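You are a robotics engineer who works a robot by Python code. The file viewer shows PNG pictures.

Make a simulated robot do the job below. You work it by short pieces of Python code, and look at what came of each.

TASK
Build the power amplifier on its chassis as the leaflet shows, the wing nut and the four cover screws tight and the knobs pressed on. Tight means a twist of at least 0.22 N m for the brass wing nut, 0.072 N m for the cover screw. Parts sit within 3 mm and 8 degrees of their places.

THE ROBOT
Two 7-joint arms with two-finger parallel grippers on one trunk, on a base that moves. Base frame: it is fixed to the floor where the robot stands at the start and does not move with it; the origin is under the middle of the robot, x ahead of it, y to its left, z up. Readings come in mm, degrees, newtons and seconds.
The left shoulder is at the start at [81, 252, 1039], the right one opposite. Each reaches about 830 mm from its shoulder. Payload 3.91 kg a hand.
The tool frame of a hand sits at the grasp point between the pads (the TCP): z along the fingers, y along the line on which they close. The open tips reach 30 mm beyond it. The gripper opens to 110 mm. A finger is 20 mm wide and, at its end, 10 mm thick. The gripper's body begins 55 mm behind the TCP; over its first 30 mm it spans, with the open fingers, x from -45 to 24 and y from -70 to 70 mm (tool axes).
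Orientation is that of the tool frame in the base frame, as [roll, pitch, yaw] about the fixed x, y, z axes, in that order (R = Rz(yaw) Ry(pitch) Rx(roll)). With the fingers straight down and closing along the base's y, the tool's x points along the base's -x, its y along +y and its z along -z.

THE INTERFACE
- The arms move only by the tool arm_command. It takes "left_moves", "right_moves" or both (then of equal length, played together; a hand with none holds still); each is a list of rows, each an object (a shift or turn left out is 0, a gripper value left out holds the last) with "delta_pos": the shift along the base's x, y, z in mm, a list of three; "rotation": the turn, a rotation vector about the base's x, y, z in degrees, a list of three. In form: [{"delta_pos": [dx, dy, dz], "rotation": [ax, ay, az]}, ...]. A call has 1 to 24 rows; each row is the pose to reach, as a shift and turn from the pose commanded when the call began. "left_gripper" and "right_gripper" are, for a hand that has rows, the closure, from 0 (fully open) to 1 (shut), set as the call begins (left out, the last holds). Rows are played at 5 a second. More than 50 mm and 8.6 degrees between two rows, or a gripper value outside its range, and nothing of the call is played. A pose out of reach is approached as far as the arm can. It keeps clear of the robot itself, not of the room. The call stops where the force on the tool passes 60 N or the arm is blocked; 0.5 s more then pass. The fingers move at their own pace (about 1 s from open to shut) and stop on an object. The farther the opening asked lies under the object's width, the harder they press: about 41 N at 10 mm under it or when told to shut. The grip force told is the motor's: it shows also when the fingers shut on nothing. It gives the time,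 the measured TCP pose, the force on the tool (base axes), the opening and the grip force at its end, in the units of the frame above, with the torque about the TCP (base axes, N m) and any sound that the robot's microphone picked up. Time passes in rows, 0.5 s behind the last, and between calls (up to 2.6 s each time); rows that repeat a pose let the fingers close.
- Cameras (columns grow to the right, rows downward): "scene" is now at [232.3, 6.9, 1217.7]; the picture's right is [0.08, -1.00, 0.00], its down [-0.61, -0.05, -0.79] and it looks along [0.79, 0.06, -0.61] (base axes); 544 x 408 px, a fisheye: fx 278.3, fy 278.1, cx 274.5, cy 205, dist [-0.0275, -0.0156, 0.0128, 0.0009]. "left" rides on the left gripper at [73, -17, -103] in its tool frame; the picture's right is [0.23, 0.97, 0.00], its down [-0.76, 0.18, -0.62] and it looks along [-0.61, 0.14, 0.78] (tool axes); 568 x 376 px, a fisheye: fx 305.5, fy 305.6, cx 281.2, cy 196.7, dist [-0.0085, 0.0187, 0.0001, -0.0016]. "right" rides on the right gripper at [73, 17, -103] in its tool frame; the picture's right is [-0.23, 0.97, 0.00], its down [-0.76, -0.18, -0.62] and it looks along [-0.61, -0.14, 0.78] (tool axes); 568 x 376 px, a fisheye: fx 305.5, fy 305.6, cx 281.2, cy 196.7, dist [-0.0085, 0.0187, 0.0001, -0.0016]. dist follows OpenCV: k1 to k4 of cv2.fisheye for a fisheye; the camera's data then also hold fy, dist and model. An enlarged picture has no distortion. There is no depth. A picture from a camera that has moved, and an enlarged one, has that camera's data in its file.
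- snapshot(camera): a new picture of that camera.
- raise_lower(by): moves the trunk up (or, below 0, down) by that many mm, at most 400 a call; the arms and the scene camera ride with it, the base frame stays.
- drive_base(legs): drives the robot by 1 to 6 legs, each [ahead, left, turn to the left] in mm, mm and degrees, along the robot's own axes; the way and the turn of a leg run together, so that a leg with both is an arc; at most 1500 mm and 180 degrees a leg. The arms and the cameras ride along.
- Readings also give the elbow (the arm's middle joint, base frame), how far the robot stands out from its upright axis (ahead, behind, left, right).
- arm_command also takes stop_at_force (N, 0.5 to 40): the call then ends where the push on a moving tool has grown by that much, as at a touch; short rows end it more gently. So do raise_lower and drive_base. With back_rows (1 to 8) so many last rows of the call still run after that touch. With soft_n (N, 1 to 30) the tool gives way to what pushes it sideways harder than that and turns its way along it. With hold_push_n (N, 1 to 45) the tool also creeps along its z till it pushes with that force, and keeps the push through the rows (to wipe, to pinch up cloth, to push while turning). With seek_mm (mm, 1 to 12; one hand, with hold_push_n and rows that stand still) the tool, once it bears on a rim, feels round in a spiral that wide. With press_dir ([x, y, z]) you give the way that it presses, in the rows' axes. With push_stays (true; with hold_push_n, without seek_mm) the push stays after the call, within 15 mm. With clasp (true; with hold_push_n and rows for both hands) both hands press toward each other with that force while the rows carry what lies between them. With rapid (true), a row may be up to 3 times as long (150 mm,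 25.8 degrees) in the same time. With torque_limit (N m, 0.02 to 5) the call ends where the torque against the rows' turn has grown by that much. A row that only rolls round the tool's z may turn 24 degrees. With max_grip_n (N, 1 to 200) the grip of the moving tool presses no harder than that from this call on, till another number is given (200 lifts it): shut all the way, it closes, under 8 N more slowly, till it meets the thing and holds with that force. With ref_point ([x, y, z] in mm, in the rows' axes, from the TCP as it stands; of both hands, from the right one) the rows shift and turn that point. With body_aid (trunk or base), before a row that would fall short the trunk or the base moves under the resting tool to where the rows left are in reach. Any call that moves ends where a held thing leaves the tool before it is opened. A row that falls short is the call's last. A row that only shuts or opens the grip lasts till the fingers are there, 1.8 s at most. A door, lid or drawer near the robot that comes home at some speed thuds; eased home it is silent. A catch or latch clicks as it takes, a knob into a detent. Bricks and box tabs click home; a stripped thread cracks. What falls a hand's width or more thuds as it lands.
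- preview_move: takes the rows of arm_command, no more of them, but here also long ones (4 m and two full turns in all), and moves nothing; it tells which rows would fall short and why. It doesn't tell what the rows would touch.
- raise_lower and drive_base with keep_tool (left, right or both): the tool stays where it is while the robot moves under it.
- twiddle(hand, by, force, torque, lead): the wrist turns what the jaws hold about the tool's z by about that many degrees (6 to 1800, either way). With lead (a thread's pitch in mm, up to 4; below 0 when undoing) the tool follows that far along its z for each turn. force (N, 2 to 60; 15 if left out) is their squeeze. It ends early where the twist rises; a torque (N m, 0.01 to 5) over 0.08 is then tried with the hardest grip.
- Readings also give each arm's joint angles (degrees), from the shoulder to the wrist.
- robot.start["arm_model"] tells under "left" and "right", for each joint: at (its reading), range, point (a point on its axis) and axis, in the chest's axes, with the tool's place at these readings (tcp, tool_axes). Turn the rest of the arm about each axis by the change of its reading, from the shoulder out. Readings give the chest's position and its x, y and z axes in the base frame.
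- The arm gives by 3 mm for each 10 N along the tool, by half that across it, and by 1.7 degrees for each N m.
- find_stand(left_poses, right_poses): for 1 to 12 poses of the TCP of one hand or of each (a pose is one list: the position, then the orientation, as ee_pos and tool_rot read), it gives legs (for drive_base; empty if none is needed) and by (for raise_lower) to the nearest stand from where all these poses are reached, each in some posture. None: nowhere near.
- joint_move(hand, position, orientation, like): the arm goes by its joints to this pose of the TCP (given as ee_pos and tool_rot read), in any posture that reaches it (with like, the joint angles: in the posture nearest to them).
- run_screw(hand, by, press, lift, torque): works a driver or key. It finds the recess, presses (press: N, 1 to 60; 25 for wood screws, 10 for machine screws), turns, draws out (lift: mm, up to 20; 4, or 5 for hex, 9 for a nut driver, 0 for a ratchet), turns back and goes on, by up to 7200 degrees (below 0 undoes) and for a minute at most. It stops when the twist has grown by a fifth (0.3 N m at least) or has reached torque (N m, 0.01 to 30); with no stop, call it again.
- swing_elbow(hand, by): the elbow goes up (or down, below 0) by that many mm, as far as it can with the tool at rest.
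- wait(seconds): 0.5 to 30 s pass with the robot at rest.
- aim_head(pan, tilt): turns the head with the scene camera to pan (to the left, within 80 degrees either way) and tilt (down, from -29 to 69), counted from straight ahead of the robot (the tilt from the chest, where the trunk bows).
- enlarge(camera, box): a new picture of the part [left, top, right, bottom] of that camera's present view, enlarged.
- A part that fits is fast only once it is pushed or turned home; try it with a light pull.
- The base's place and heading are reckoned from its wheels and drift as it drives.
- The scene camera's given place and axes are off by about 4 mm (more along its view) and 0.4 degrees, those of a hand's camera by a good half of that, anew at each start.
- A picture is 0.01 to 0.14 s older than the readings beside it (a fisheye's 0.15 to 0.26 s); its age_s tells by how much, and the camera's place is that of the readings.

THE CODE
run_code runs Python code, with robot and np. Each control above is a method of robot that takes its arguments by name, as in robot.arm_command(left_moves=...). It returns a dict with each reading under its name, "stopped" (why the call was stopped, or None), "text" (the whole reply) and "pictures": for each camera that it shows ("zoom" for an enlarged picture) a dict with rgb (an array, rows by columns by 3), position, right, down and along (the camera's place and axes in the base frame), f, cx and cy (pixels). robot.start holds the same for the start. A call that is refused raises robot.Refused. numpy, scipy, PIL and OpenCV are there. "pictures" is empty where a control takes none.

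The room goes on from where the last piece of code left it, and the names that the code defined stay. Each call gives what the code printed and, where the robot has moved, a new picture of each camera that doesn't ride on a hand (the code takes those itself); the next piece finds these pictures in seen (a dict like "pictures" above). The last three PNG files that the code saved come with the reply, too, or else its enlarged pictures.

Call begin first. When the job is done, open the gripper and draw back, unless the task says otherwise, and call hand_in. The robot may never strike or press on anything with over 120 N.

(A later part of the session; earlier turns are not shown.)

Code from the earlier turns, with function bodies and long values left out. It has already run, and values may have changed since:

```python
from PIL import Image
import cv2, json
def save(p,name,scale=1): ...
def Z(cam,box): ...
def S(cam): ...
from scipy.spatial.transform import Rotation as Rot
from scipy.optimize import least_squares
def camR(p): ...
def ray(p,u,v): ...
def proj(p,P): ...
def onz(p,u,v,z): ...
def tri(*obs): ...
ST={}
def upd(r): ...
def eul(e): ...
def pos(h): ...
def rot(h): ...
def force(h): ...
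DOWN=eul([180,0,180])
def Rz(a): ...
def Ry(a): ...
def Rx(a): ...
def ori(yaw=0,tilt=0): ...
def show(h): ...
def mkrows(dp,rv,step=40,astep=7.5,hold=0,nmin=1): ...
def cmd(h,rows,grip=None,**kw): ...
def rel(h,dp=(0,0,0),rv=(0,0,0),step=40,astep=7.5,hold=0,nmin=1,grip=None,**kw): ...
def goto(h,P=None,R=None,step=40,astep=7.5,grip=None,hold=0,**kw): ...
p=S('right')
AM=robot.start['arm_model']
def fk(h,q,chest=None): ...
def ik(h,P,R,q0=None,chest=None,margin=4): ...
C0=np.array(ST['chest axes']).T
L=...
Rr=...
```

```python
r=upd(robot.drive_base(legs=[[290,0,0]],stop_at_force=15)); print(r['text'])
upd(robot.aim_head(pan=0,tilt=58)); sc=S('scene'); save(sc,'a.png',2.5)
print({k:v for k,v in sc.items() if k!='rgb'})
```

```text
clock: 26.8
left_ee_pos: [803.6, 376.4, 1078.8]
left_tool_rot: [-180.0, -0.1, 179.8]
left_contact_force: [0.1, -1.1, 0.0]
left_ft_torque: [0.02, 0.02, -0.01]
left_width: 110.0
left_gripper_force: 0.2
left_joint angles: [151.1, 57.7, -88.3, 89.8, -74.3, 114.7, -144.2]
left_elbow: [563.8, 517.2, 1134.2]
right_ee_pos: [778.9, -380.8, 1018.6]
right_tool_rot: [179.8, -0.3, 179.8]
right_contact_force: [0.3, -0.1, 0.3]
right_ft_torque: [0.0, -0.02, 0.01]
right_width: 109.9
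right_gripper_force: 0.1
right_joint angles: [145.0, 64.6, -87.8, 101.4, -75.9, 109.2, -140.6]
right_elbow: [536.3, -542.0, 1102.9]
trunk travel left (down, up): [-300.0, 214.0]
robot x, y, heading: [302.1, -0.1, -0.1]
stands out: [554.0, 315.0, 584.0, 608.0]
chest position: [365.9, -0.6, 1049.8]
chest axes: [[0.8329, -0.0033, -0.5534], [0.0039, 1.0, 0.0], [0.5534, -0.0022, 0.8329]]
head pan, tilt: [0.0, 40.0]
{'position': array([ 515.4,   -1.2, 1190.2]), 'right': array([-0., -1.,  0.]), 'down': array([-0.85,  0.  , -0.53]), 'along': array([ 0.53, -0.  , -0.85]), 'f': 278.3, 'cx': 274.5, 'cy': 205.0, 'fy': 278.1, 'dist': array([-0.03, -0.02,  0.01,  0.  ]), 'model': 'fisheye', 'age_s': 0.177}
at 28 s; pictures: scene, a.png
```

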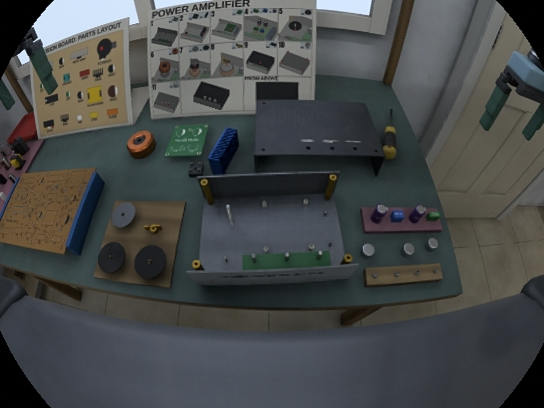

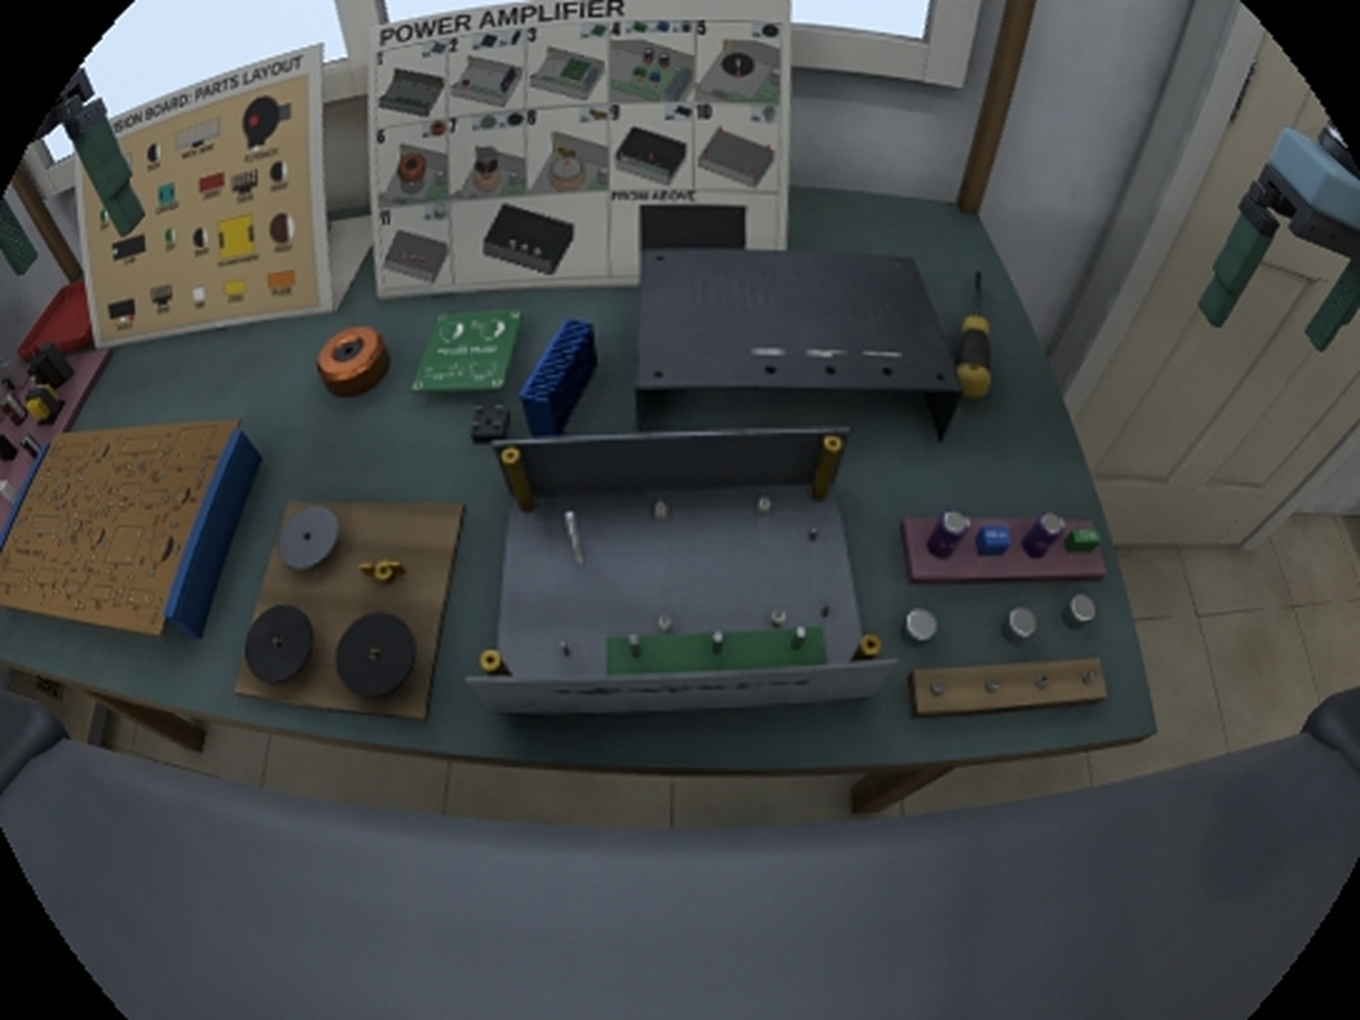

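```python
upd(robot.aim_head(pan=10,tilt=30)); s2=S('scene')
save(s2,'c.png',1.5)
```

```text
at 29 s; pictures: scene, c.png
```

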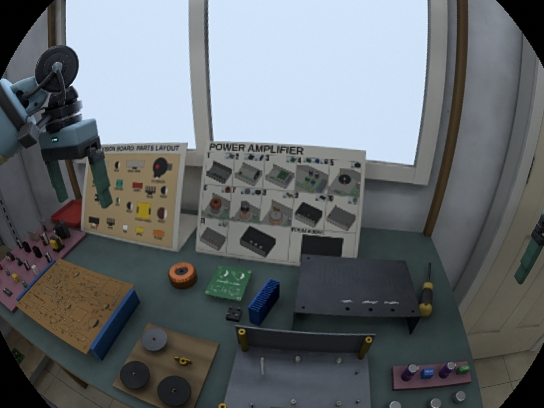

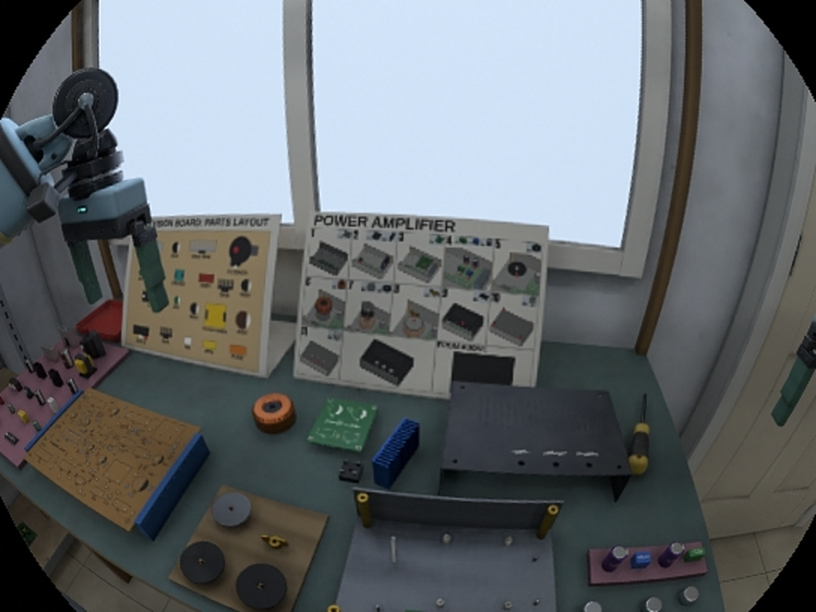

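```python
a=Z('scene',[230,150,268,188]); b=Z('scene',[262,152,300,190]); c=Z('scene',[292,155,332,195])
save(np.hstack([a['rgb'],b['rgb'],c['rgb']]),'a.png',1.2)
a=Z('scene',[200,260,290,330]); save(a,'b.png',2)
a=Z('scene',[390,350,480,400]); save(a,'c.png',2)
```

```text
at 29 s; pictures: a.png, b.png, c.png
```

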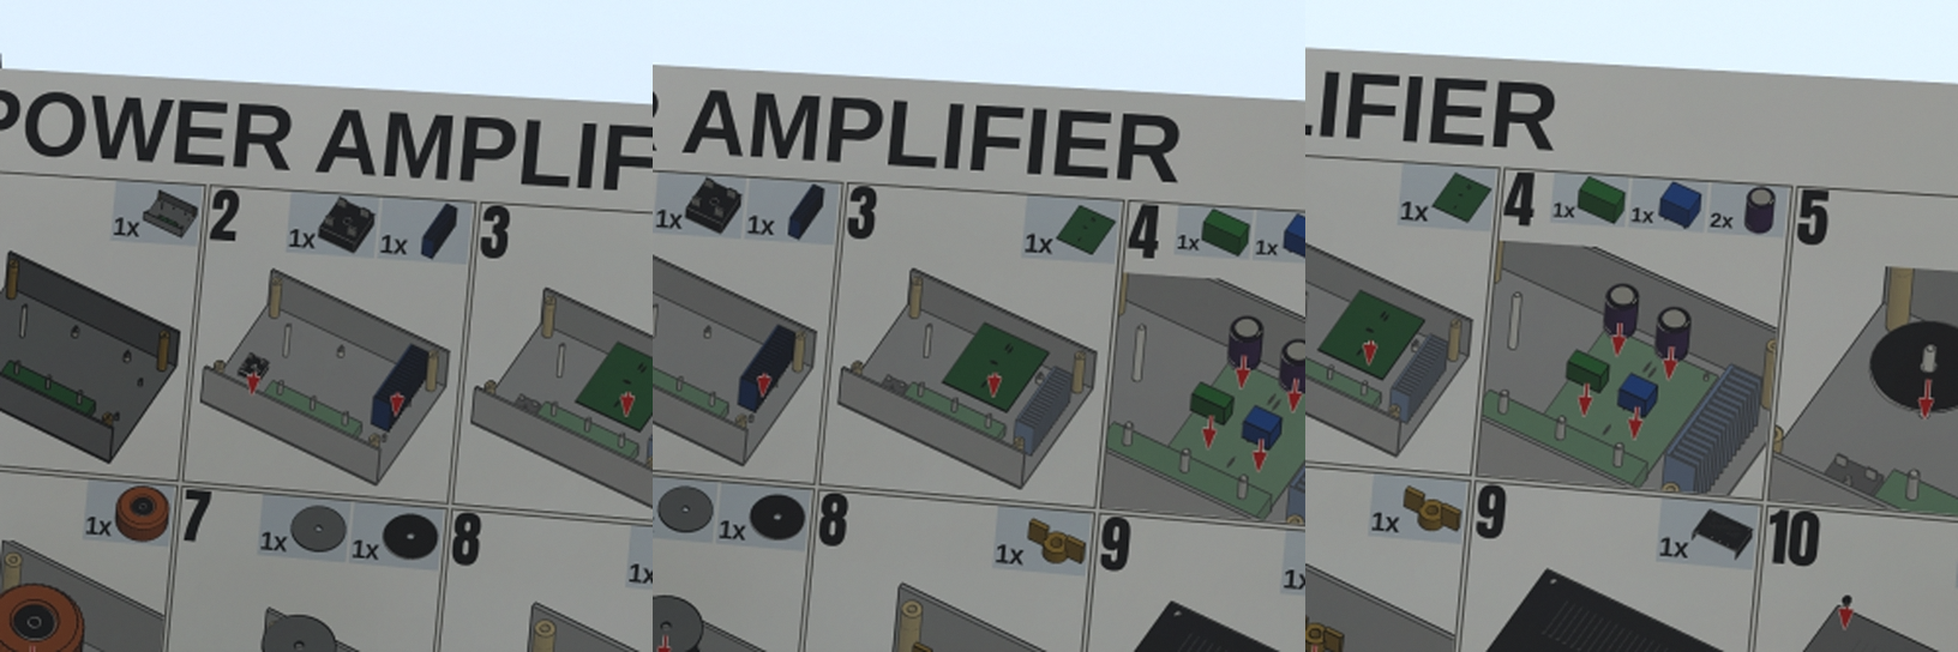

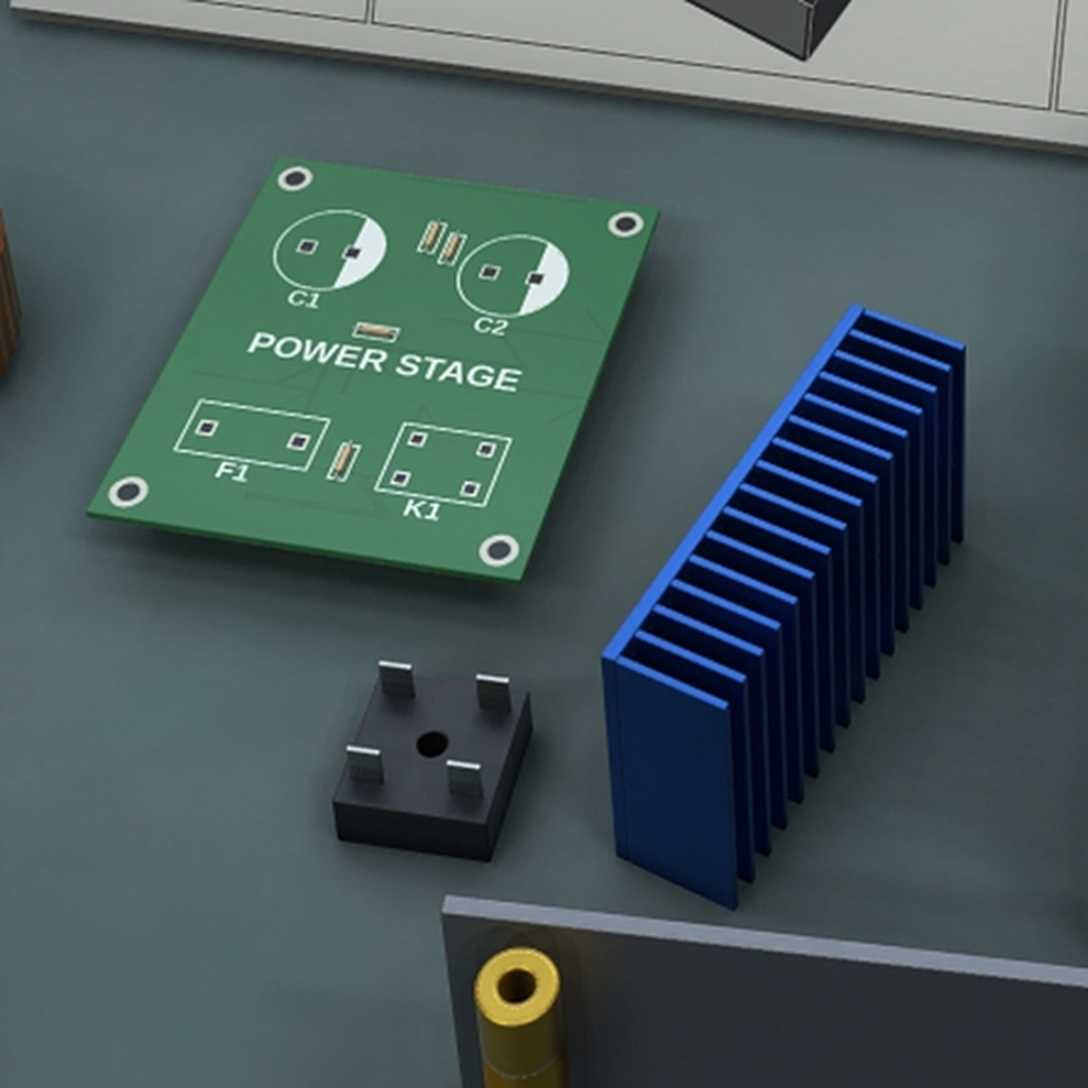

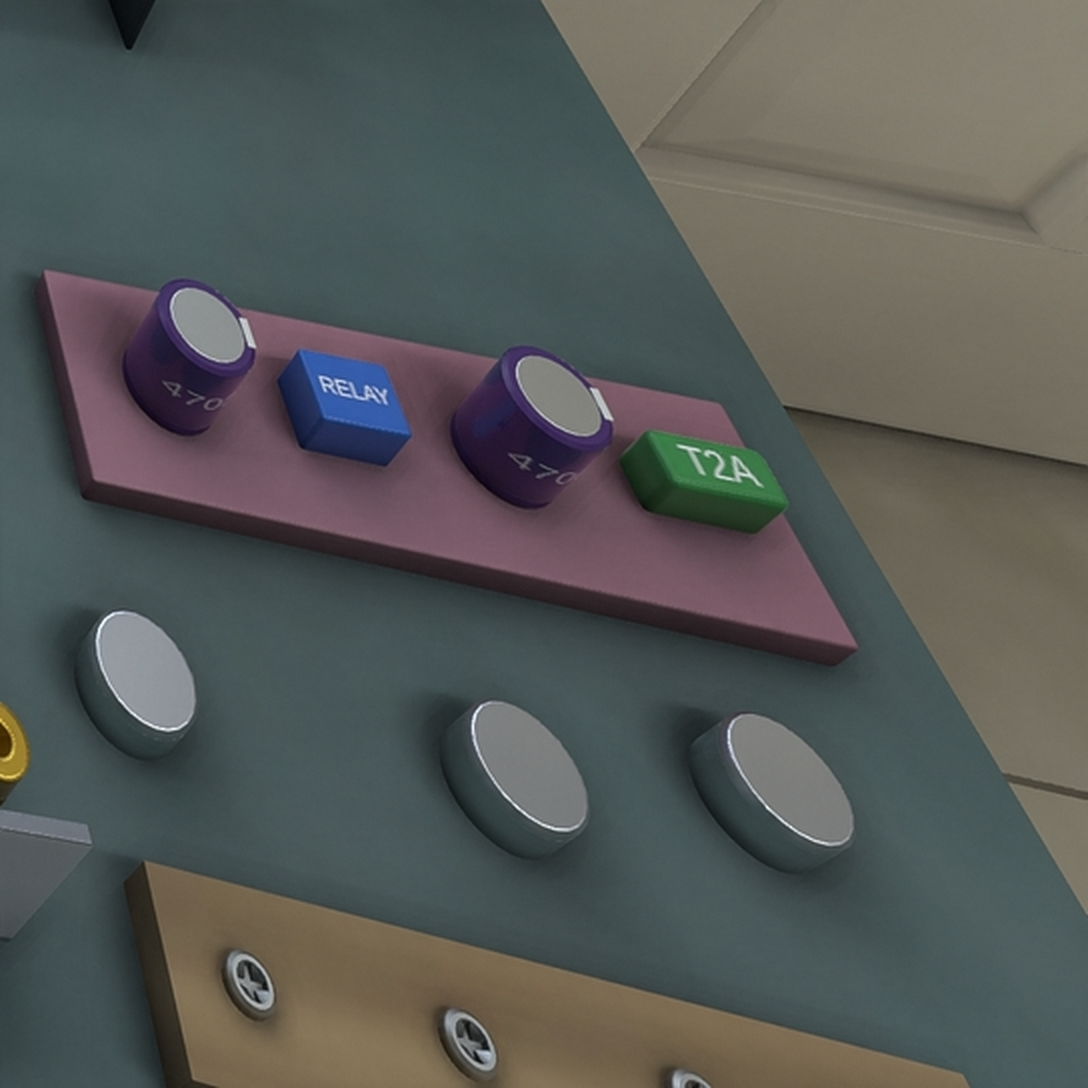

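```python
from PIL import ImageDraw
upd(robot.aim_head(pan=0,tilt=58))
CAL={c:np.zeros(6) for c in('left','right','scene')}
def corr(p,c=None):
    c=CAL[p['cam']] if c is None else c
    q=dict(p); R=p['R0']; q['position']=p['p0']+R@c[:3]
    R2=R@Rot.from_rotvec(c[3:],degrees=True).as_matrix()
    q['right'],q['down'],q['along']=R2.T
    return q
def prep(p,cam):
    p=dict(p); p['cam']=cam; p['p0']=np.array(p['position'],float)
    U,_,V=np.linalg.svd(camR(p)); p['R0']=U@V
    if cam!='scene': p['tcp']=pos(cam); p['trot']=rot(cam)
    return corr(p)
def S(cam):
    r=robot.snapshot(camera=cam); 
    return prep(r['pictures'][cam],cam)
def Z(cam,box):
    return prep(robot.enlarge(camera=cam,box=[float(b) for b in box])['pictures']['zoom'],cam)
def settle(t=0.6): return upd(robot.wait(seconds=t))
def ZA(full,P,half=15,minpx=60):
    P=np.asarray(P,float); c=proj(full,P); d=np.linalg.norm(P-full['position'])
    s=max(minpx/2,half/d*full['f']*1.15); H,W=full['rgb'].shape[:2]
    box=[max(0,c[0]-s),max(0,c[1]-s),min(W,c[0]+s),min(H,c[1]+s)]
    return Z(full['cam'],box)
def rect(p,C,half=15,n=600,yaw=0):
    # top view: up=+x, right=-y
    s=np.linspace(-half,half,n); U,V=np.meshgrid(s,s)
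    P=np.stack([-V,-U,0*U],-1)@Rz(yaw).as_matrix().T+np.asarray(C,float)
    uv=proj(p,P).astype(np.float32)
    return cv2.remap(p['rgb'],uv[...,0],uv[...,1],cv2.INTER_CUBIC)
def grid(im,C,half,step=5,col=(255,255,0)):
    I=Image.fromarray(im); d=ImageDraw.Draw(I,'RGBA'); n=im.shape[0]; k=(n-1)/(2*half)
    for x in np.arange(np.ceil((C[0]-half)/step)*step,C[0]+half,step):
        v=(C[0]+half-x)*k; d.line([0,v,n,v],fill=col+(70,)); d.text((2,v-11),'%g'%x,fill=col+(255,))
    for y in np.arange(np.ceil((C[1]-half)/step)*step,C[1]+half,step):
        u=(C[1]+half-y)*k; d.line([u,0,u,n],fill=col+(70,)); d.text((u+2,2),'%g'%y,fill=col+(255,))
    return np.array(I)
def gam(im,g=0.7): return (255*(im/255.)**g).astype(np.uint8)
r=goto('left',[680,100,980],ori(0)); show('left')
r=goto('left',[660,30,930],ori(0,20)); settle(); show('left')
p=S('left'); save(p,'a.png',2.5)
print(robot.snapshot(camera='left').keys())
```

```text
left pos [677.9 102.2 980.6] rot [-180.0, -0.1, 179.8] F [-0.3  0.1 -0.3] T [-0.03, 0.01, -0.02] w 110.0 g 0.1 J [145.6, 33.6, -88.3, 123.6, -67.0, 91.3, -89.5] stop: None
left pos [660.5  28.5 929.4] rot [-179.8, -19.9, -180.0] F [ 0.3  0.4 -0.2] T [0.0, 0.0, 0.02] w 110.0 g 0.0 J [136.8, 20.1, -91.7, 110.4, -57.5, 88.3, -90.4] stop: None
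dict_keys(['stopped', 'text', 'taken', 'pictures'])
at 35 s; pictures: scene, a.png
```

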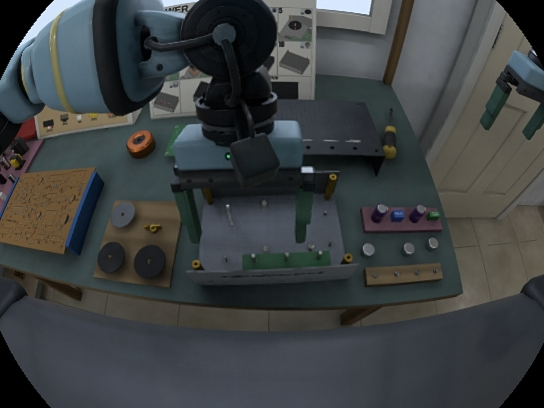

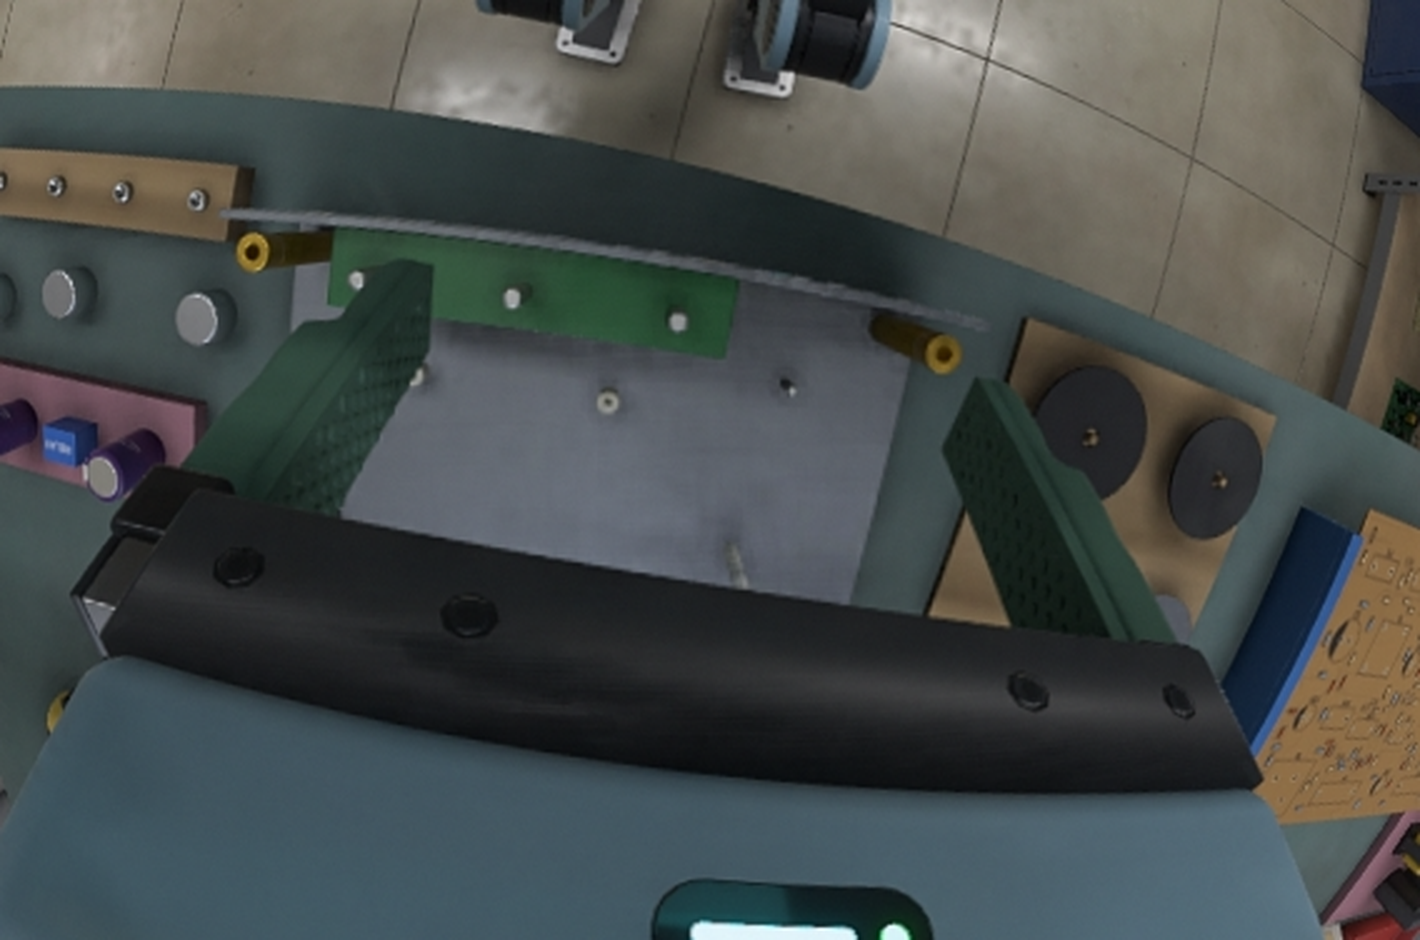

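```python
sc=prep(sc,'scene')
A,e=tri((p,942/2.5-.3,354/2.5-.3),(sc,490/2.5-.3,660/2.5-.3)); print(A,e)
B,e=tri((p,253/2.5-.3,252/2.5-.3),(sc,870/2.5-.3,646/2.5-.3)); print(B,e)
zt=(A[2]+B[2])/2
POST={'FL':A,'FR':B,'BL':onz(sc,512/2.5-.3,457/2.5-.3,zt),'BR':onz(sc,833/2.5-.3,443/2.5-.3,zt)}
print(POST)
za=ZA(p,A,12); zb=ZA(p,B,12); print(za['rgb'].shape,za['f'],za['p0'],p['p0'])
save(np.hstack([grid(rect(za,A,10),A,10,2),grid(rect(zb,B,10),B,10,2)]),'a.png')
```

```text
[641.28 106.59 835.27] [0.81 0.81]
[ 648.4  -102.83  838.72] [0.26 0.26]
{'FL': array([641.28, 106.59, 835.27]), 'FR': array([ 648.4 , -102.83,  838.72]), 'BL': array([779.51, 111.06, 836.99]), 'BR': array([789.74, -97.63, 836.99])}
(568, 568, 3) 2118.9 [ 628.2   12.9 1051.2] [ 628.2   12.9 1051.2]
at 35 s; pictures: a.png
```

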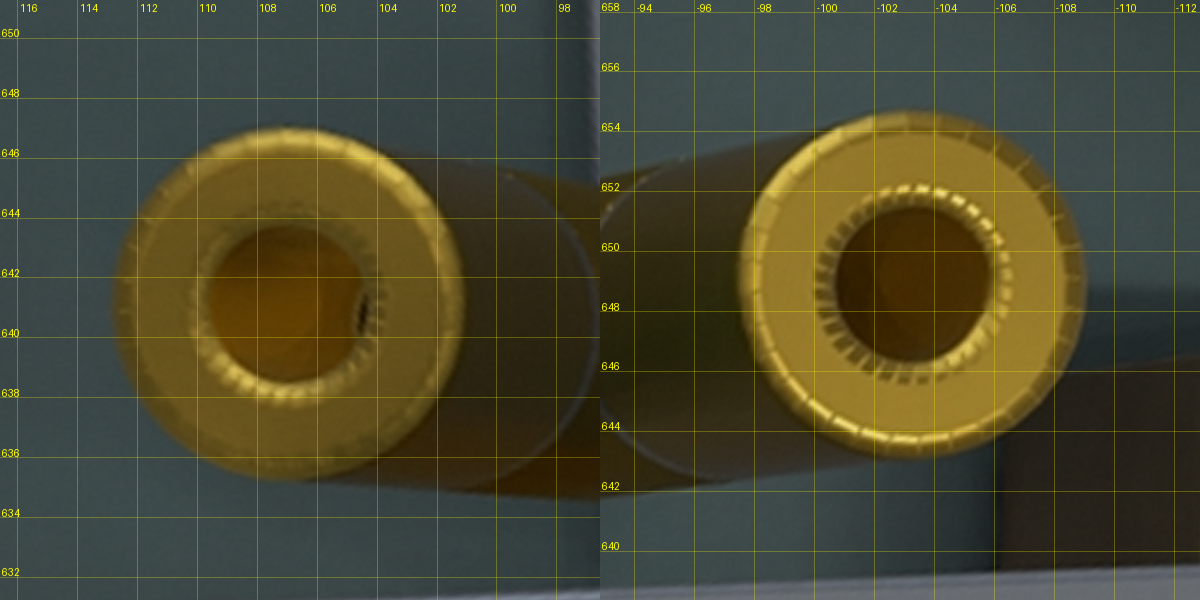

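```python
def fitcirc(p,C,rads,search=3.0,res=0.05,cap=12,rs=(0.94,0.97,1,1.03,1.06),arc=None):
    C=np.asarray(C,float); rads=np.atleast_1d(rads); half=max(rads)*1.1+search+0.5; n=int(2*half/res)|1; k=(n-1)/(2*half)
    im=rect(p,C,half,n).astype(np.float32); im=cv2.GaussianBlur(im,(0,0),max(1.2,0.08*k))
    gx=cv2.Sobel(im,cv2.CV_32F,1,0)/8*k*0.1; gy=cv2.Sobel(im,cv2.CV_32F,0,1)/8*k*0.1
    th=np.linspace(0,2*np.pi,90,endpoint=False) if arc is None else np.radians(np.linspace(arc[0],arc[1],60))
    cs,sn=np.cos(th),np.sin(th)
    def score(cu,cv,s):
        tot=0
        for r in rads:
            u=(cu[:,None]+r*s*k*cs).astype(np.float32); v=(cv[:,None]+r*s*k*sn).astype(np.float32)
            a=cv2.remap(gx,u,v,cv2.INTER_LINEAR); b=cv2.remap(gy,u,v,cv2.INTER_LINEAR)
            g=np.linalg.norm(a*cs[None,:,None]+b*sn[None,:,None],axis=-1); t=np.linalg.norm(-a*sn[None,:,None]+b*cs[None,:,None],axis=-1)
            tot=tot+np.tanh(np.maximum(g-t,0)/cap).mean(1)
        return tot/len(rads)
    c0=(n-1)/2; best=(-1,)
    g=np.arange(-search,search+1e-6,max(0.1,search/40))*k; U,V=[a.ravel()+c0 for a in np.meshgrid(g,g)]
    for s in rs:
        sc_=score(U,V,s); i=sc_.argmax()
        if sc_[i]>best[0]: best=(sc_[i],U[i],V[i],s)
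    g=np.arange(-.2,.201,.02)*k; U,V=np.meshgrid(g,g); U=U.ravel()+best[1]; V=V.ravel()+best[2]; s0=best[3]
    for s in s0+np.arange(-.02,.0201,.005):
        sc_=score(U,V,s); i=sc_.argmax()
        if sc_[i]>best[0]: best=(sc_[i],U[i],V[i],s)
    X=C+np.array([-(best[2]-c0)/k,-(best[1]-c0)/k,0])
    return X,best[3],best[0]
def circ_im(p,X,rads,half=None,n=200):
    half=half or max(np.atleast_1d(rads))*1.5
    im=gam(rect(p,X,half,n)).copy(); k=(n-1)/(2*half)
    for r in np.atleast_1d(rads):
        for t in np.arange(0,360,15): cv2.circle(im,(int(round((n-1)/2+r*k*np.cos(np.radians(t)))),int(round((n-1)/2+r*k*np.sin(np.radians(t))))),1,(255,0,0),-1)
    return im
def tile(ims,w=6):
    H=max(i.shape[0] for i in ims); W=max(i.shape[1] for i in ims); w=min(w,len(ims)); h=-(-len(ims)//w)
    o=np.zeros((h*H,w*W,3),np.uint8)
    for j,i in enumerate(ims): o[j//w*H:j//w*H+i.shape[0],j%w*W:j%w*W+i.shape[1]]=i
    return o
def inview(full,P,m=15):
    c=proj(full,P); H,W=full['rgb'].shape[:2]
    if not(m<c[0]<W-m and m<c[1]<H-m): return False
    if full['cam']=='scene': return True
    # hidden by gripper body?
    o=full['trot'].inv().apply(full['position']-full['tcp']); q=full['trot'].inv().apply(np.asarray(P)-full['tcp'])
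    for t in np.linspace(0,1,200):
        x=o+(q-o)*t
        if -45<x[0]<26 and abs(x[1])<72 and -110<x[2]<-53: return False
    return True
OBS=[]; IMS=[]
def obs_posts(h,search=4):
    settle(0.8); full=S(h)
    for k,P in POST.items():
        if not inview(full,P): continue
        z=ZA(full,P,12); X,s,q=fitcirc(z,P,[2.6,5.85],search,rs=(0.98,1,1.02))
        im=circ_im(z,X,np.array([2.6,5.85])*s); cv2.putText(im,'%d %s %.2f'%(len(OBS),k,q),(2,14),0,.5,(255,255,255),1); IMS.append(im)
        OBS.append(dict(k=k,p=z,uv=proj(z,X),q=q,X=X)); print(len(OBS)-1,k,X,round(s,3),round(q,2))
obs_posts('left')
for P,y,t in (([720,20,930],0,0),([760,20,930],0,20),([715,30,930],45,15),([715,40,930],90,15),([715,-30,930],90,5)):
    goto('left',P,ori(y,t)); show('left'); obs_posts('left')
save(tile(IMS),'a.png')
```

```text
0 FL [641.26 106.67 835.27] 1.005 0.79
1 FR [ 649.02 -103.49  838.72] 0.99 0.92
left pos [720.7  19.1 929.8] rot [179.7, 0.0, -180.0] F [ 0.5 -0.9 -0.4] T [0.0, -0.03, 0.03] w 110.0 g 0.0 J [140.9, 18.1, -94.5, 109.3, -73.9, 85.8, -89.7] stop: None
2 FL [641.52 104.81 835.27] 1.0 0.87
3 BL [781.33 109.8  836.99] 0.995 0.98
4 BR [793.04 -94.49 836.99] 0.97 0.05
left pos [760.9  19.4 930.8] rot [-179.7, -19.8, 179.9] F [-0.5 -0.1  0.1] T [0.0, 0.0, 0.02] w 110.0 g 0.1 J [134.1, 14.7, -92.4, 87.5, -60.6, 96.2, -106.1] stop: None
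5 FL [642.34 105.31 835.27] 1.01 0.86
6 BL [783.71 110.14 836.99] 0.99 0.89
7 BR [791.56 -96.63 836.99] 1.0 0.04
left pos [715.7  33.3 928.8] rot [179.9, -15.4, -134.9] F [-0.7  0.7 -0.6] T [-0.02, 0.02, -0.02] w 110.0 g 0.0 J [141.9, 25.7, -97.4, 109.6, -61.8, 76.3, -54.5] stop: None
8 FL [645.22 110.21 835.27] 1.025 0.11
9 BR [ 791.4  -101.65  836.99] 1.0 0.97
left pos [713.5  37.7 930.1] rot [179.5, -15.2, -89.4] F [0.3 0.3 0.8] T [0.04, 0.0, -0.01] w 110.0 g 0.0 J [149.0, 29.3, -104.5, 118.8, -69.2, 63.4, -5.2] stop: None
10 FL [645.22 103.13 835.27] 1.005 0.87
left pos [716.  -29.3 930.8] rot [-179.6, -4.7, -89.8] F [-1.   0.2  0. ] T [0.02, -0.01, 0.03] w 110.0 g 0.0 J [151.8, 11.0, -104.8, 106.0, -65.2, 70.3, -1.5] stop: None
11 FR [ 646.38 -106.43  838.72] 0.995 0.17
at 46 s; pictures: scene, a.png
```

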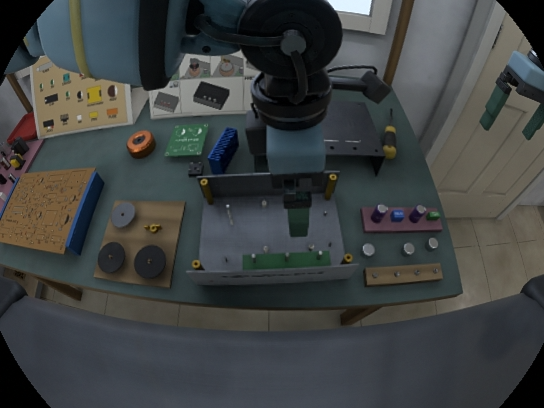

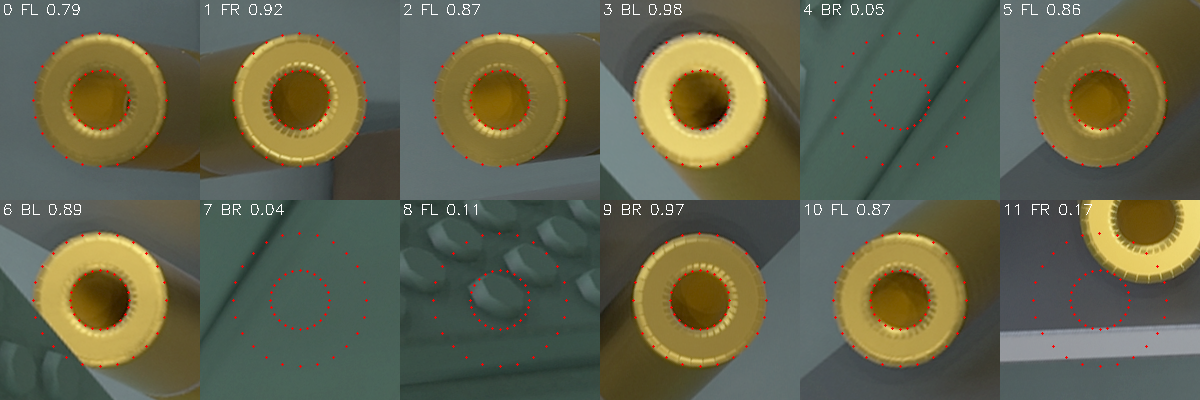

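```python
def fit2(z,P,rads,search=7,**kw):
    X,s,q=fitcirc(z,P,rads,search,res=0.1,rs=(0.97,1,1.03),**kw)
    return fitcirc(z,X,rads,0.6,rs=(s-.02,s,s+.02),**kw)
def obs_posts(h,search=7):
    settle(0.8); full=S(h)
    for k,P in POST.items():
        if not inview(full,P): continue
        z=ZA(full,P,14); X,s,q=fit2(z,P,[2.6,5.85],search)
        if q<0.6: continue
        im=circ_im(z,X,np.array([2.6,5.85])*s); cv2.putText(im,'%d %s %.2f'%(len(OBS),k,q),(2,14),0,.5,(255,255,255),1); IMS.append(im)
        OBS.append(dict(k=k,p=z,uv=proj(z,X),q=q,X=X)); print('  ',len(OBS)-1,k,X,round(s,3),round(q,2))
OBS=[o for o in OBS if o['q']>.6]; IMS=[]
obs_posts('left')
for P,y,t in (([790,-60,900],90,0),([780,100,900],90,0),([780,100,900],170,0),([700,100,900],170,-10),([650,100,900],170,0),([650,100,900],90,0),([650,100,900],0,0),([780,100,900],0,0),([770,100,900],-45,0),([770,-60,900],0,0),([720,0,950],0,10)):
    r=goto('left',P,ori(y,t)); print(pos('left'),ST['left_tool_rot']); 
    if r['stopped']: break
    obs_posts('left')
def bundle(OBS,cams,verbose=True):
    keys=sorted(set(o['k'] for o in OBS)); X0={k:np.mean([o['X'] for o in OBS if o['k']==k],0) for k in keys}
    def un(x):
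        cal=dict(CAL)
        for i,c in enumerate(cams): cal[c]=x[6*i:6*i+6]
        return cal,{k:x[6*len(cams)+3*j:][:3] for j,k in enumerate(keys)}
    def res(x):
        cal,PT=un(x); out=[]
        for o in OBS:
            p=corr(o['p'],cal[o['p']['cam']]); O,d=ray(p,*o['uv']); v=PT[o['k']]-O; out.append(v-d*(v@d))
        return np.array(out)
    def f(x): return np.r_[res(x).ravel()/0.3,np.concatenate([x[6*i:6*i+6]/np.array([4,4,4,.5,.5,.5]) for i in range(len(cams))] or [[]])]
    x0=np.concatenate([CAL[c] for c in cams]+[X0[k] for k in keys]); s=least_squares(f,x0,loss='soft_l1')
    cal,PT=un(s.x); e=res(s.x)
    if verbose:
        sd=np.sqrt(np.diag(np.linalg.pinv(s.jac.T@s.jac)))
        for i,c in enumerate(cams): print(c,cal[c],'sd',sd[6*i:6*i+6])
        print(PT); print('res',np.linalg.norm(e,axis=1))
    return cal,PT,e
cal,PT,e=bundle(OBS,['left'])
save(tile(IMS,8),'a.png')
```

```text
8 FR [ 653.75 -110.41  838.72] 0.99 0.93
[790.4 -62.  901.3] [179.5, 0.0, -90.4]
   9 BR [ 794.75 -105.39  836.99] 0.995 0.94
[779.3 102.8 898.8] [-179.9, 0.1, -90.0]
   10 FL [647.84 103.21 835.27] 1.005 0.83
[781.7  99.7 900.4] [-179.9, 0.2, -9.7]
[699.8  99.2 900.5] [-179.9, 10.1, -9.9]
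[650.1 100.3 901. ] [179.9, -0.1, -9.9]
   11 FL [645.91 106.5  835.27] 1.01 0.88
   12 FR [ 655.8  -100.91  838.72] 0.985 0.79
[647.9  99.8 900. ] [-179.9, 0.0, -90.2]
   13 FL [644.02 103.95 835.27] 1.0 0.81
   14 BL [783.53 108.5  836.99] 0.99 0.99
[650.9  99.  899.3] [179.8, 0.0, 179.9]
   15 FL [638.93 106.59 835.27] 1.005 0.86
[782.7 100.5 900.1] [-179.6, -0.5, -180.0]
   16 BL [782.77 111.84 836.99] 0.99 0.98
[767.9 100.8 899.7] [179.9, -0.1, 134.8]
   17 BL [783.32 115.55 836.99] 0.99 0.99
[770.7 -61.4 900.4] [179.7, 0.3, -179.8]
   18 BL [780.56 106.01 836.99] 0.99 0.91
   19 BR [ 788.83 -102.47  836.99] 0.995 0.99
[719.2   1.7 951.1] [179.8, -9.5, -180.0]
   20 FL [639.96 106.86 835.27] 1.01 0.85
   21 BL [781.14 111.37 836.99] 1.0 0.97
left [ 1.16 -0.55  1.59 -0.43 -0.45  0.16] sd [0.63 1.26 0.79 0.23 0.15 0.1 ]
{'BL': array([787.62, 113.12, 829.68]), 'BR': array([ 793.77, -102.98,  830.99]), 'FL': array([643.23, 107.88, 829.41]), 'FR': array([ 650.51, -108.14,  830.68])}
res [0.65 0.66 0.9  0.77 0.44 0.34 0.25 0.37 0.38 0.22 0.31 1.78 0.53 0.19 0.68 0.63 0.13 0.38 0.86 0.44 1.5  1.32]
at 73 s; pictures: scene, a.png
```

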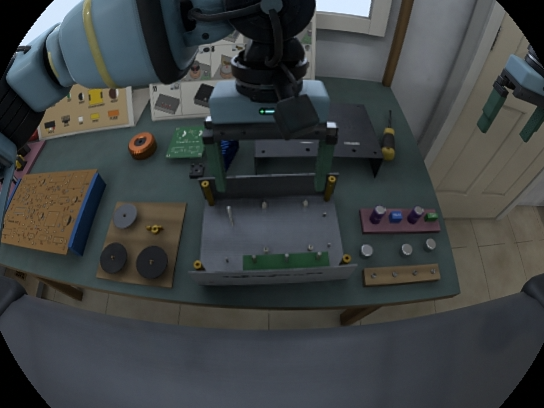

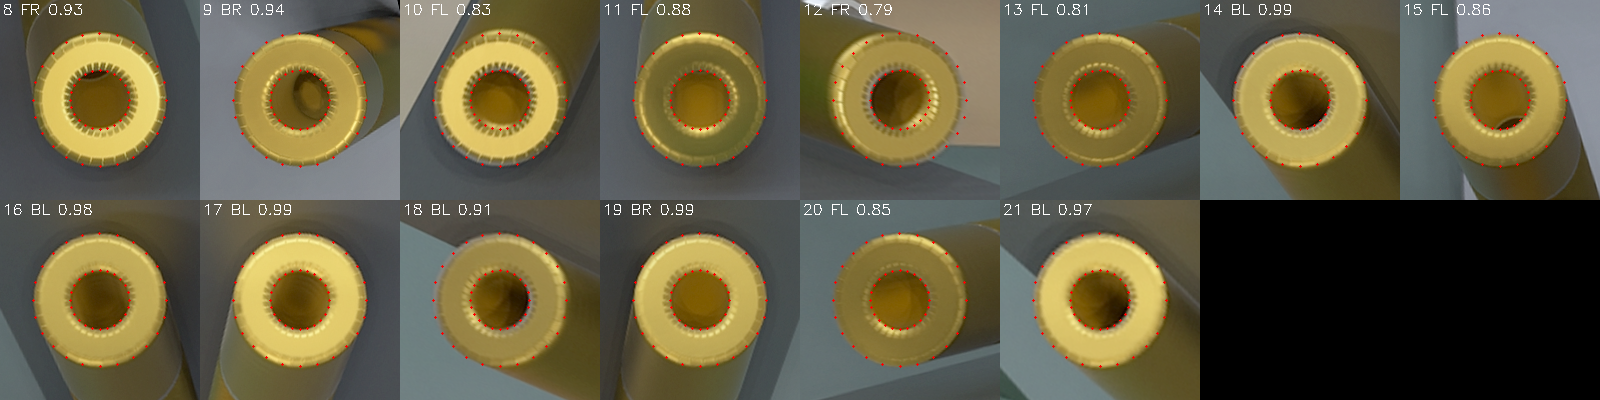

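```python
CAL.update(cal); POST.update(PT)
for i in range(8):
    settle(0.7); full=S('left'); z=ZA(full,POST['BL'],12); X,s,q=fit2(z,POST['BL'],[2.6,5.85],4)
    print(ST['clock'],pos('left'),ST['left_tool_rot'],ST['chest position'],ST['robot x, y, heading'],X,round(s,3),rot('left').inv().apply(full['p0']-pos('left')),z['age_s'])
```

```text
74.0 [720.    0.6 949.7] [179.9, -9.9, -179.9] [363.9, 0.2, 1056.7] [302.1, -0.1, -0.1] [787.06 114.34 829.68] 1.03 [  74.03  -15.52 -104.15] 0.219
74.7 [720.    0.6 949.8] [179.9, -9.9, -179.9] [363.9, 0.2, 1056.7] [302.1, -0.1, -0.1] [787.14 114.4  829.68] 1.03 [  73.92  -15.42 -104.07] 0.222
75.4 [720.1   0.7 949.8] [179.9, -9.9, -179.9] [363.9, 0.2, 1056.7] [302.1, -0.1, -0.1] [787.12 114.38 829.68] 1.025 [  74.01  -15.52 -104.05] 0.225
76.1 [720.1   0.6 949.8] [179.9, -9.9, -179.9] [363.9, 0.2, 1056.7] [302.1, -0.1, -0.1] [787.12 114.38 829.68] 1.03 [  74.01  -15.42 -104.05] 0.227
76.8 [720.1   0.6 949.8] [179.9, -9.9, -179.9] [363.9, 0.2, 1056.7] [302.1, -0.1, -0.1] [787.12 114.38 829.68] 1.025 [  74.01  -15.42 -104.05] 0.23
77.5 [720.1   0.6 949.8] [179.9, -9.9, -179.9] [363.9, 0.2, 1056.7] [302.1, -0.1, -0.1] [787.14 114.38 829.68] 1.03 [  74.01  -15.42 -104.05] 0.233
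78.2 [720.1   0.6 949.8] [179.9, -9.9, -179.9] [363.9, 0.2, 1056.7] [302.1, -0.1, -0.1] [787.12 114.38 829.68] 1.025 [  74.01  -15.42 -104.05] 0.202
78.9 [720.1   0.6 949.8] [179.9, -9.9, -179.9] [363.9, 0.2, 1056.7] [302.1, -0.1, -0.1] [787.14 114.38 829.68] 1.03 [  74.01  -15.42 -104.05] 0.205
at 79 s; pictures: scene, 162_zoom.png, 165_zoom.png, 168_zoom.png
```

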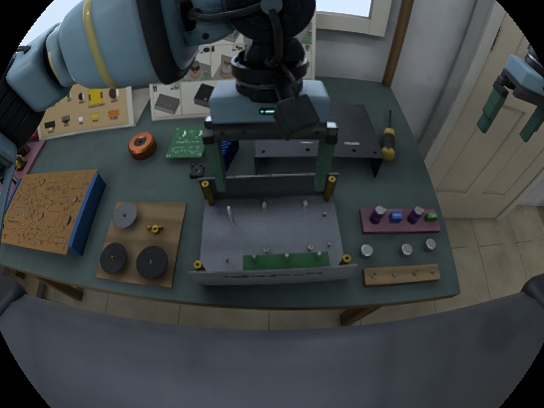

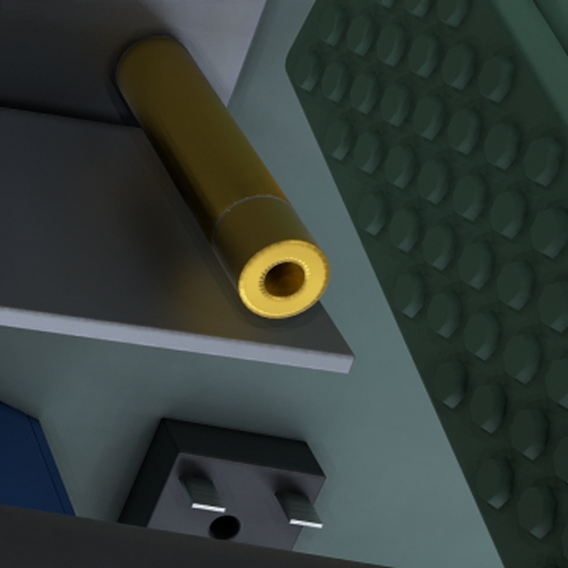

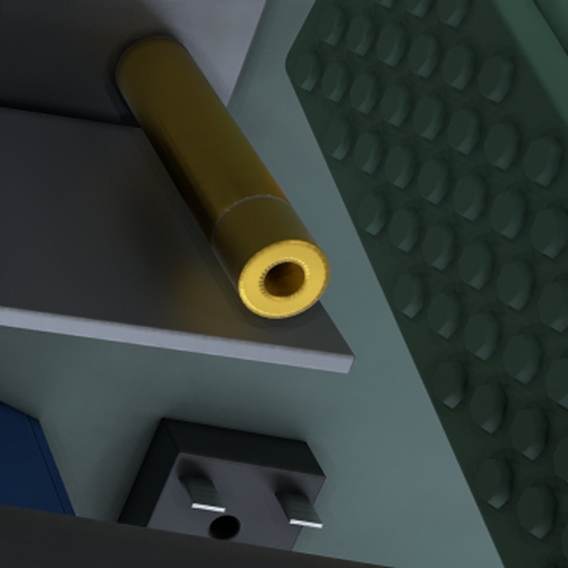

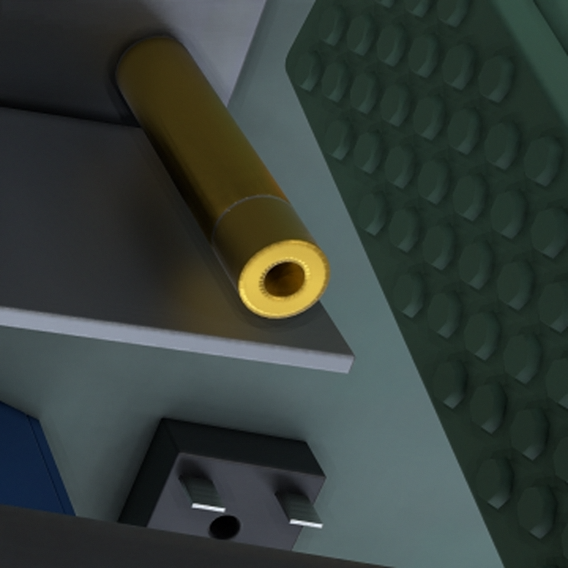

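```python
for o,ee in zip(OBS,e):
    p=o['p']; t=p['trot'].inv().apply(p['p0']-p['tcp']); Rm=p['trot'].inv()*Rot.from_matrix(p['R0'])
    print(o['k'],p['tcp'],t,Rm.as_euler('xyz',degrees=True),ee,p['age_s'])
```

```text
FL [660.5  28.5 929.4] [  71.74  -15.96 -103.51] [-38.52   0.    76.97] [-0.36 -0.49 -0.23] 0.2
FR [660.5  28.5 929.4] [  71.74  -15.96 -103.51] [-38.52   0.    76.97] [-0.11 -0.57  0.31] 0.2
FL [720.2  19.1 930. ] [  71.7   -17.44 -104.36] [-38.5   -0.03  76.7 ] [-0.87  0.18  0.11] 0.224
BL [720.2  19.1 930. ] [  71.7   -17.44 -104.36] [-38.5   -0.03  76.7 ] [-0.66  0.15 -0.37] 0.224
FL [760.9  19.1 930.7] [  73.06  -16.5  -103.83] [-38.51  -0.07  76.88] [-0.04  0.39  0.19] 0.214
BL [760.9  19.1 930.7] [  73.06  -16.5  -103.83] [-38.51  -0.07  76.88] [0.15 0.26 0.17] 0.214
BR [715.3  33.4 928.9] [  74.48  -16.78 -103.36] [-38.75   0.06  76.82] [-0.22  0.02 -0.11] 0.225
FL [713.6  37.7 930. ] [  71.63  -17.69 -102.46] [-38.65  -0.12  76.95] [-0.34  0.02  0.15] 0.218
FR [716.3 -29.2 930.5] [  73.13  -17.02 -104.52] [-38.7   -0.03  76.86] [-0.18  0.34  0.04] 0.211
BR [789.9 -62.4 901.2] [  72.26  -16.48 -103.19] [-38.72  -0.05  76.89] [-0.07 -0.2  -0.03] 0.218
FL [779.3 102.9 898.7] [  73.55  -17.95 -104.  ] [-38.53  -0.01  76.94] [-0.22 -0.19  0.11] 0.21
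FL [650.1 100.5 900.9] [  71.29  -16.53 -103.13] [-38.61   0.04  76.93] [ 1.15  1.26 -0.52] 0.221
FR [650.1 100.5 900.9] [  71.29  -16.53 -103.13] [-38.61   0.04  76.93] [ 0.44  0.07 -0.27] 0.221
FL [647.8  99.8 899.9] [  72.95  -18.51 -102.84] [-38.74   0.16  76.87] [ 0.07 -0.15 -0.08] 0.217
BL [647.8  99.8 899.9] [  72.95  -18.51 -102.84] [-38.74   0.16  76.87] [-0.45  0.49 -0.08] 0.217
FL [650.9  98.9 899.4] [  74.13  -17.13 -103.59] [-38.62  -0.07  76.81] [0.55 0.17 0.24] 0.215
BL [782.3 100.6 900.2] [  73.67  -16.23 -102.56] [-38.67  -0.11  76.84] [ 0.12 -0.01  0.05] 0.223
BL [767.9 100.8 899.7] [  72.44  -16.7  -103.1 ] [-38.6    0.1   76.96] [-0.23 -0.29 -0.06] 0.216
BL [770.6 -60.9 900.2] [  74.22  -17.58 -104.1 ] [-38.53   0.06  76.92] [ 0.78 -0.03  0.37] 0.209
BR [770.6 -60.9 900.2] [  74.22  -17.58 -104.1 ] [-38.53   0.06  76.92] [0.37 0.17 0.18] 0.209
FL [720.1   0.7 949.8] [  74.01  -15.52 -104.05] [-38.41   0.12  77.02] [ 0.84 -1.06 -0.64] 0.216
BL [720.1   0.7 949.8] [  74.01  -15.52 -104.05] [-38.41   0.12  77.02] [ 0.66 -1.12 -0.27] 0.216
at 79 s; pictures: none, as the robot has not moved
```

```python
MT={'left':np.array([73,-17,-103.]),'right':np.array([73,17,-103.])}
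Rm0=Rot.from_matrix([ (o['p']['trot'].inv()*Rot.from_matrix(o['p']['R0'])).as_matrix() for o in OBS]).mean()
print(Rm0.as_euler('xyz',degrees=True), np.mean([o['p']['trot'].inv().apply(o['p']['p0']-o['p']['tcp']) for o in OBS],0))
for wp in (0,0.25,0.5,0.75,1):
  for wr in (0,0.5,1):
    O2=[]
    for o in OBS:
        p=dict(o['p']); Rc=Rot.from_matrix(p['R0']); Rt=p['trot']*Rm0
        Rn=Rot.from_rotvec(wr*(Rt*Rc.inv()).as_rotvec())*Rc
        p['p0']=(1-wp)*p['p0']+wp*(p['tcp']+(Rn*Rm0.inv()).apply(MT['left'])); p['R0']=Rn.as_matrix()
        O2.append(dict(o,p=p))
    c_,P_,e_=bundle(O2,['left'],False); print(wp,wr,np.sqrt((e_**2).sum(1).mean()).round(3),c_['left'],[round(v[2],2) for v in P_.values()])
```

```text
[-38.58   0.02  76.89] [  72.87  -16.91 -103.56]
0 0 0.753 [ 1.16 -0.55  1.59 -0.43 -0.45  0.16] [np.float64(829.68), np.float64(830.99), np.float64(829.41), np.float64(830.68)]
0 0.5 0.771 [ 0.78 -0.26  1.84 -0.36 -0.38  0.15] [np.float64(829.76), np.float64(831.21), np.float64(829.65), np.float64(830.74)]
0 1 0.829 [ 0.39  0.21  2.11 -0.24 -0.31  0.13] [np.float64(829.88), np.float64(831.47), np.float64(829.84), np.float64(830.84)]
0.25 0 0.546 [ 1.    0.08  1.13 -0.34 -0.45  0.18] [np.float64(830.02), np.float64(831.21), np.float64(829.87), np.float64(830.9)]
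0.25 0.5 0.546 [ 0.65  0.33  1.43 -0.26 -0.38  0.18] [np.float64(829.99), np.float64(831.37), np.float64(829.97), np.float64(830.79)]
0.25 1 0.596 [ 0.29  0.68  1.73 -0.16 -0.31  0.18] [np.float64(830.0), np.float64(831.56), np.float64(830.11), np.float64(830.77)]
0.5 0 0.421 [ 0.77  0.65  0.82 -0.25 -0.43  0.22] [np.float64(830.2), np.float64(831.28), np.float64(830.35), np.float64(831.2)]
0.5 0.5 0.398 [ 0.43  1.05  0.92 -0.15 -0.36  0.22] [np.float64(830.37), np.float64(831.62), np.float64(830.57), np.float64(831.17)]
0.5 1 0.428 [ 0.11  1.43  1.1  -0.06 -0.3   0.23] [np.float64(830.47), np.float64(831.91), np.float64(830.74), np.float64(831.21)]
0.75 0 0.461 [ 0.42  1.09  0.66 -0.17 -0.37  0.26] [np.float64(830.22), np.float64(831.16), np.float64(830.61), np.float64(831.56)]
0.75 0.5 0.418 [ 0.14  1.47  0.63 -0.09 -0.32  0.28] [np.float64(830.49), np.float64(831.54), np.float64(830.85), np.float64(831.59)]
0.75 1 0.413 [-0.12  1.88  0.63 -0.01 -0.27  0.29] [np.float64(830.73), np.float64(831.93), np.float64(831.06), np.float64(831.65)]
1 0 0.635 [ 0.11  1.52  0.38 -0.1  -0.32  0.31] [np.float64(830.22), np.float64(831.08), np.float64(830.77), np.float64(832.02)]
1 0.5 0.594 [-0.07  1.63  0.47 -0.07 -0.29  0.32] [np.float64(830.34), np.float64(831.29), np.float64(830.77), np.float64(831.93)]
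1 1 0.571 [-0.25  1.83  0.5  -0.03 -0.25  0.34] [np.float64(830.53), np.float64(831.59), np.float64(830.91), np.float64(831.91)]
at 79 s; pictures: none, as the robot has not moved
```

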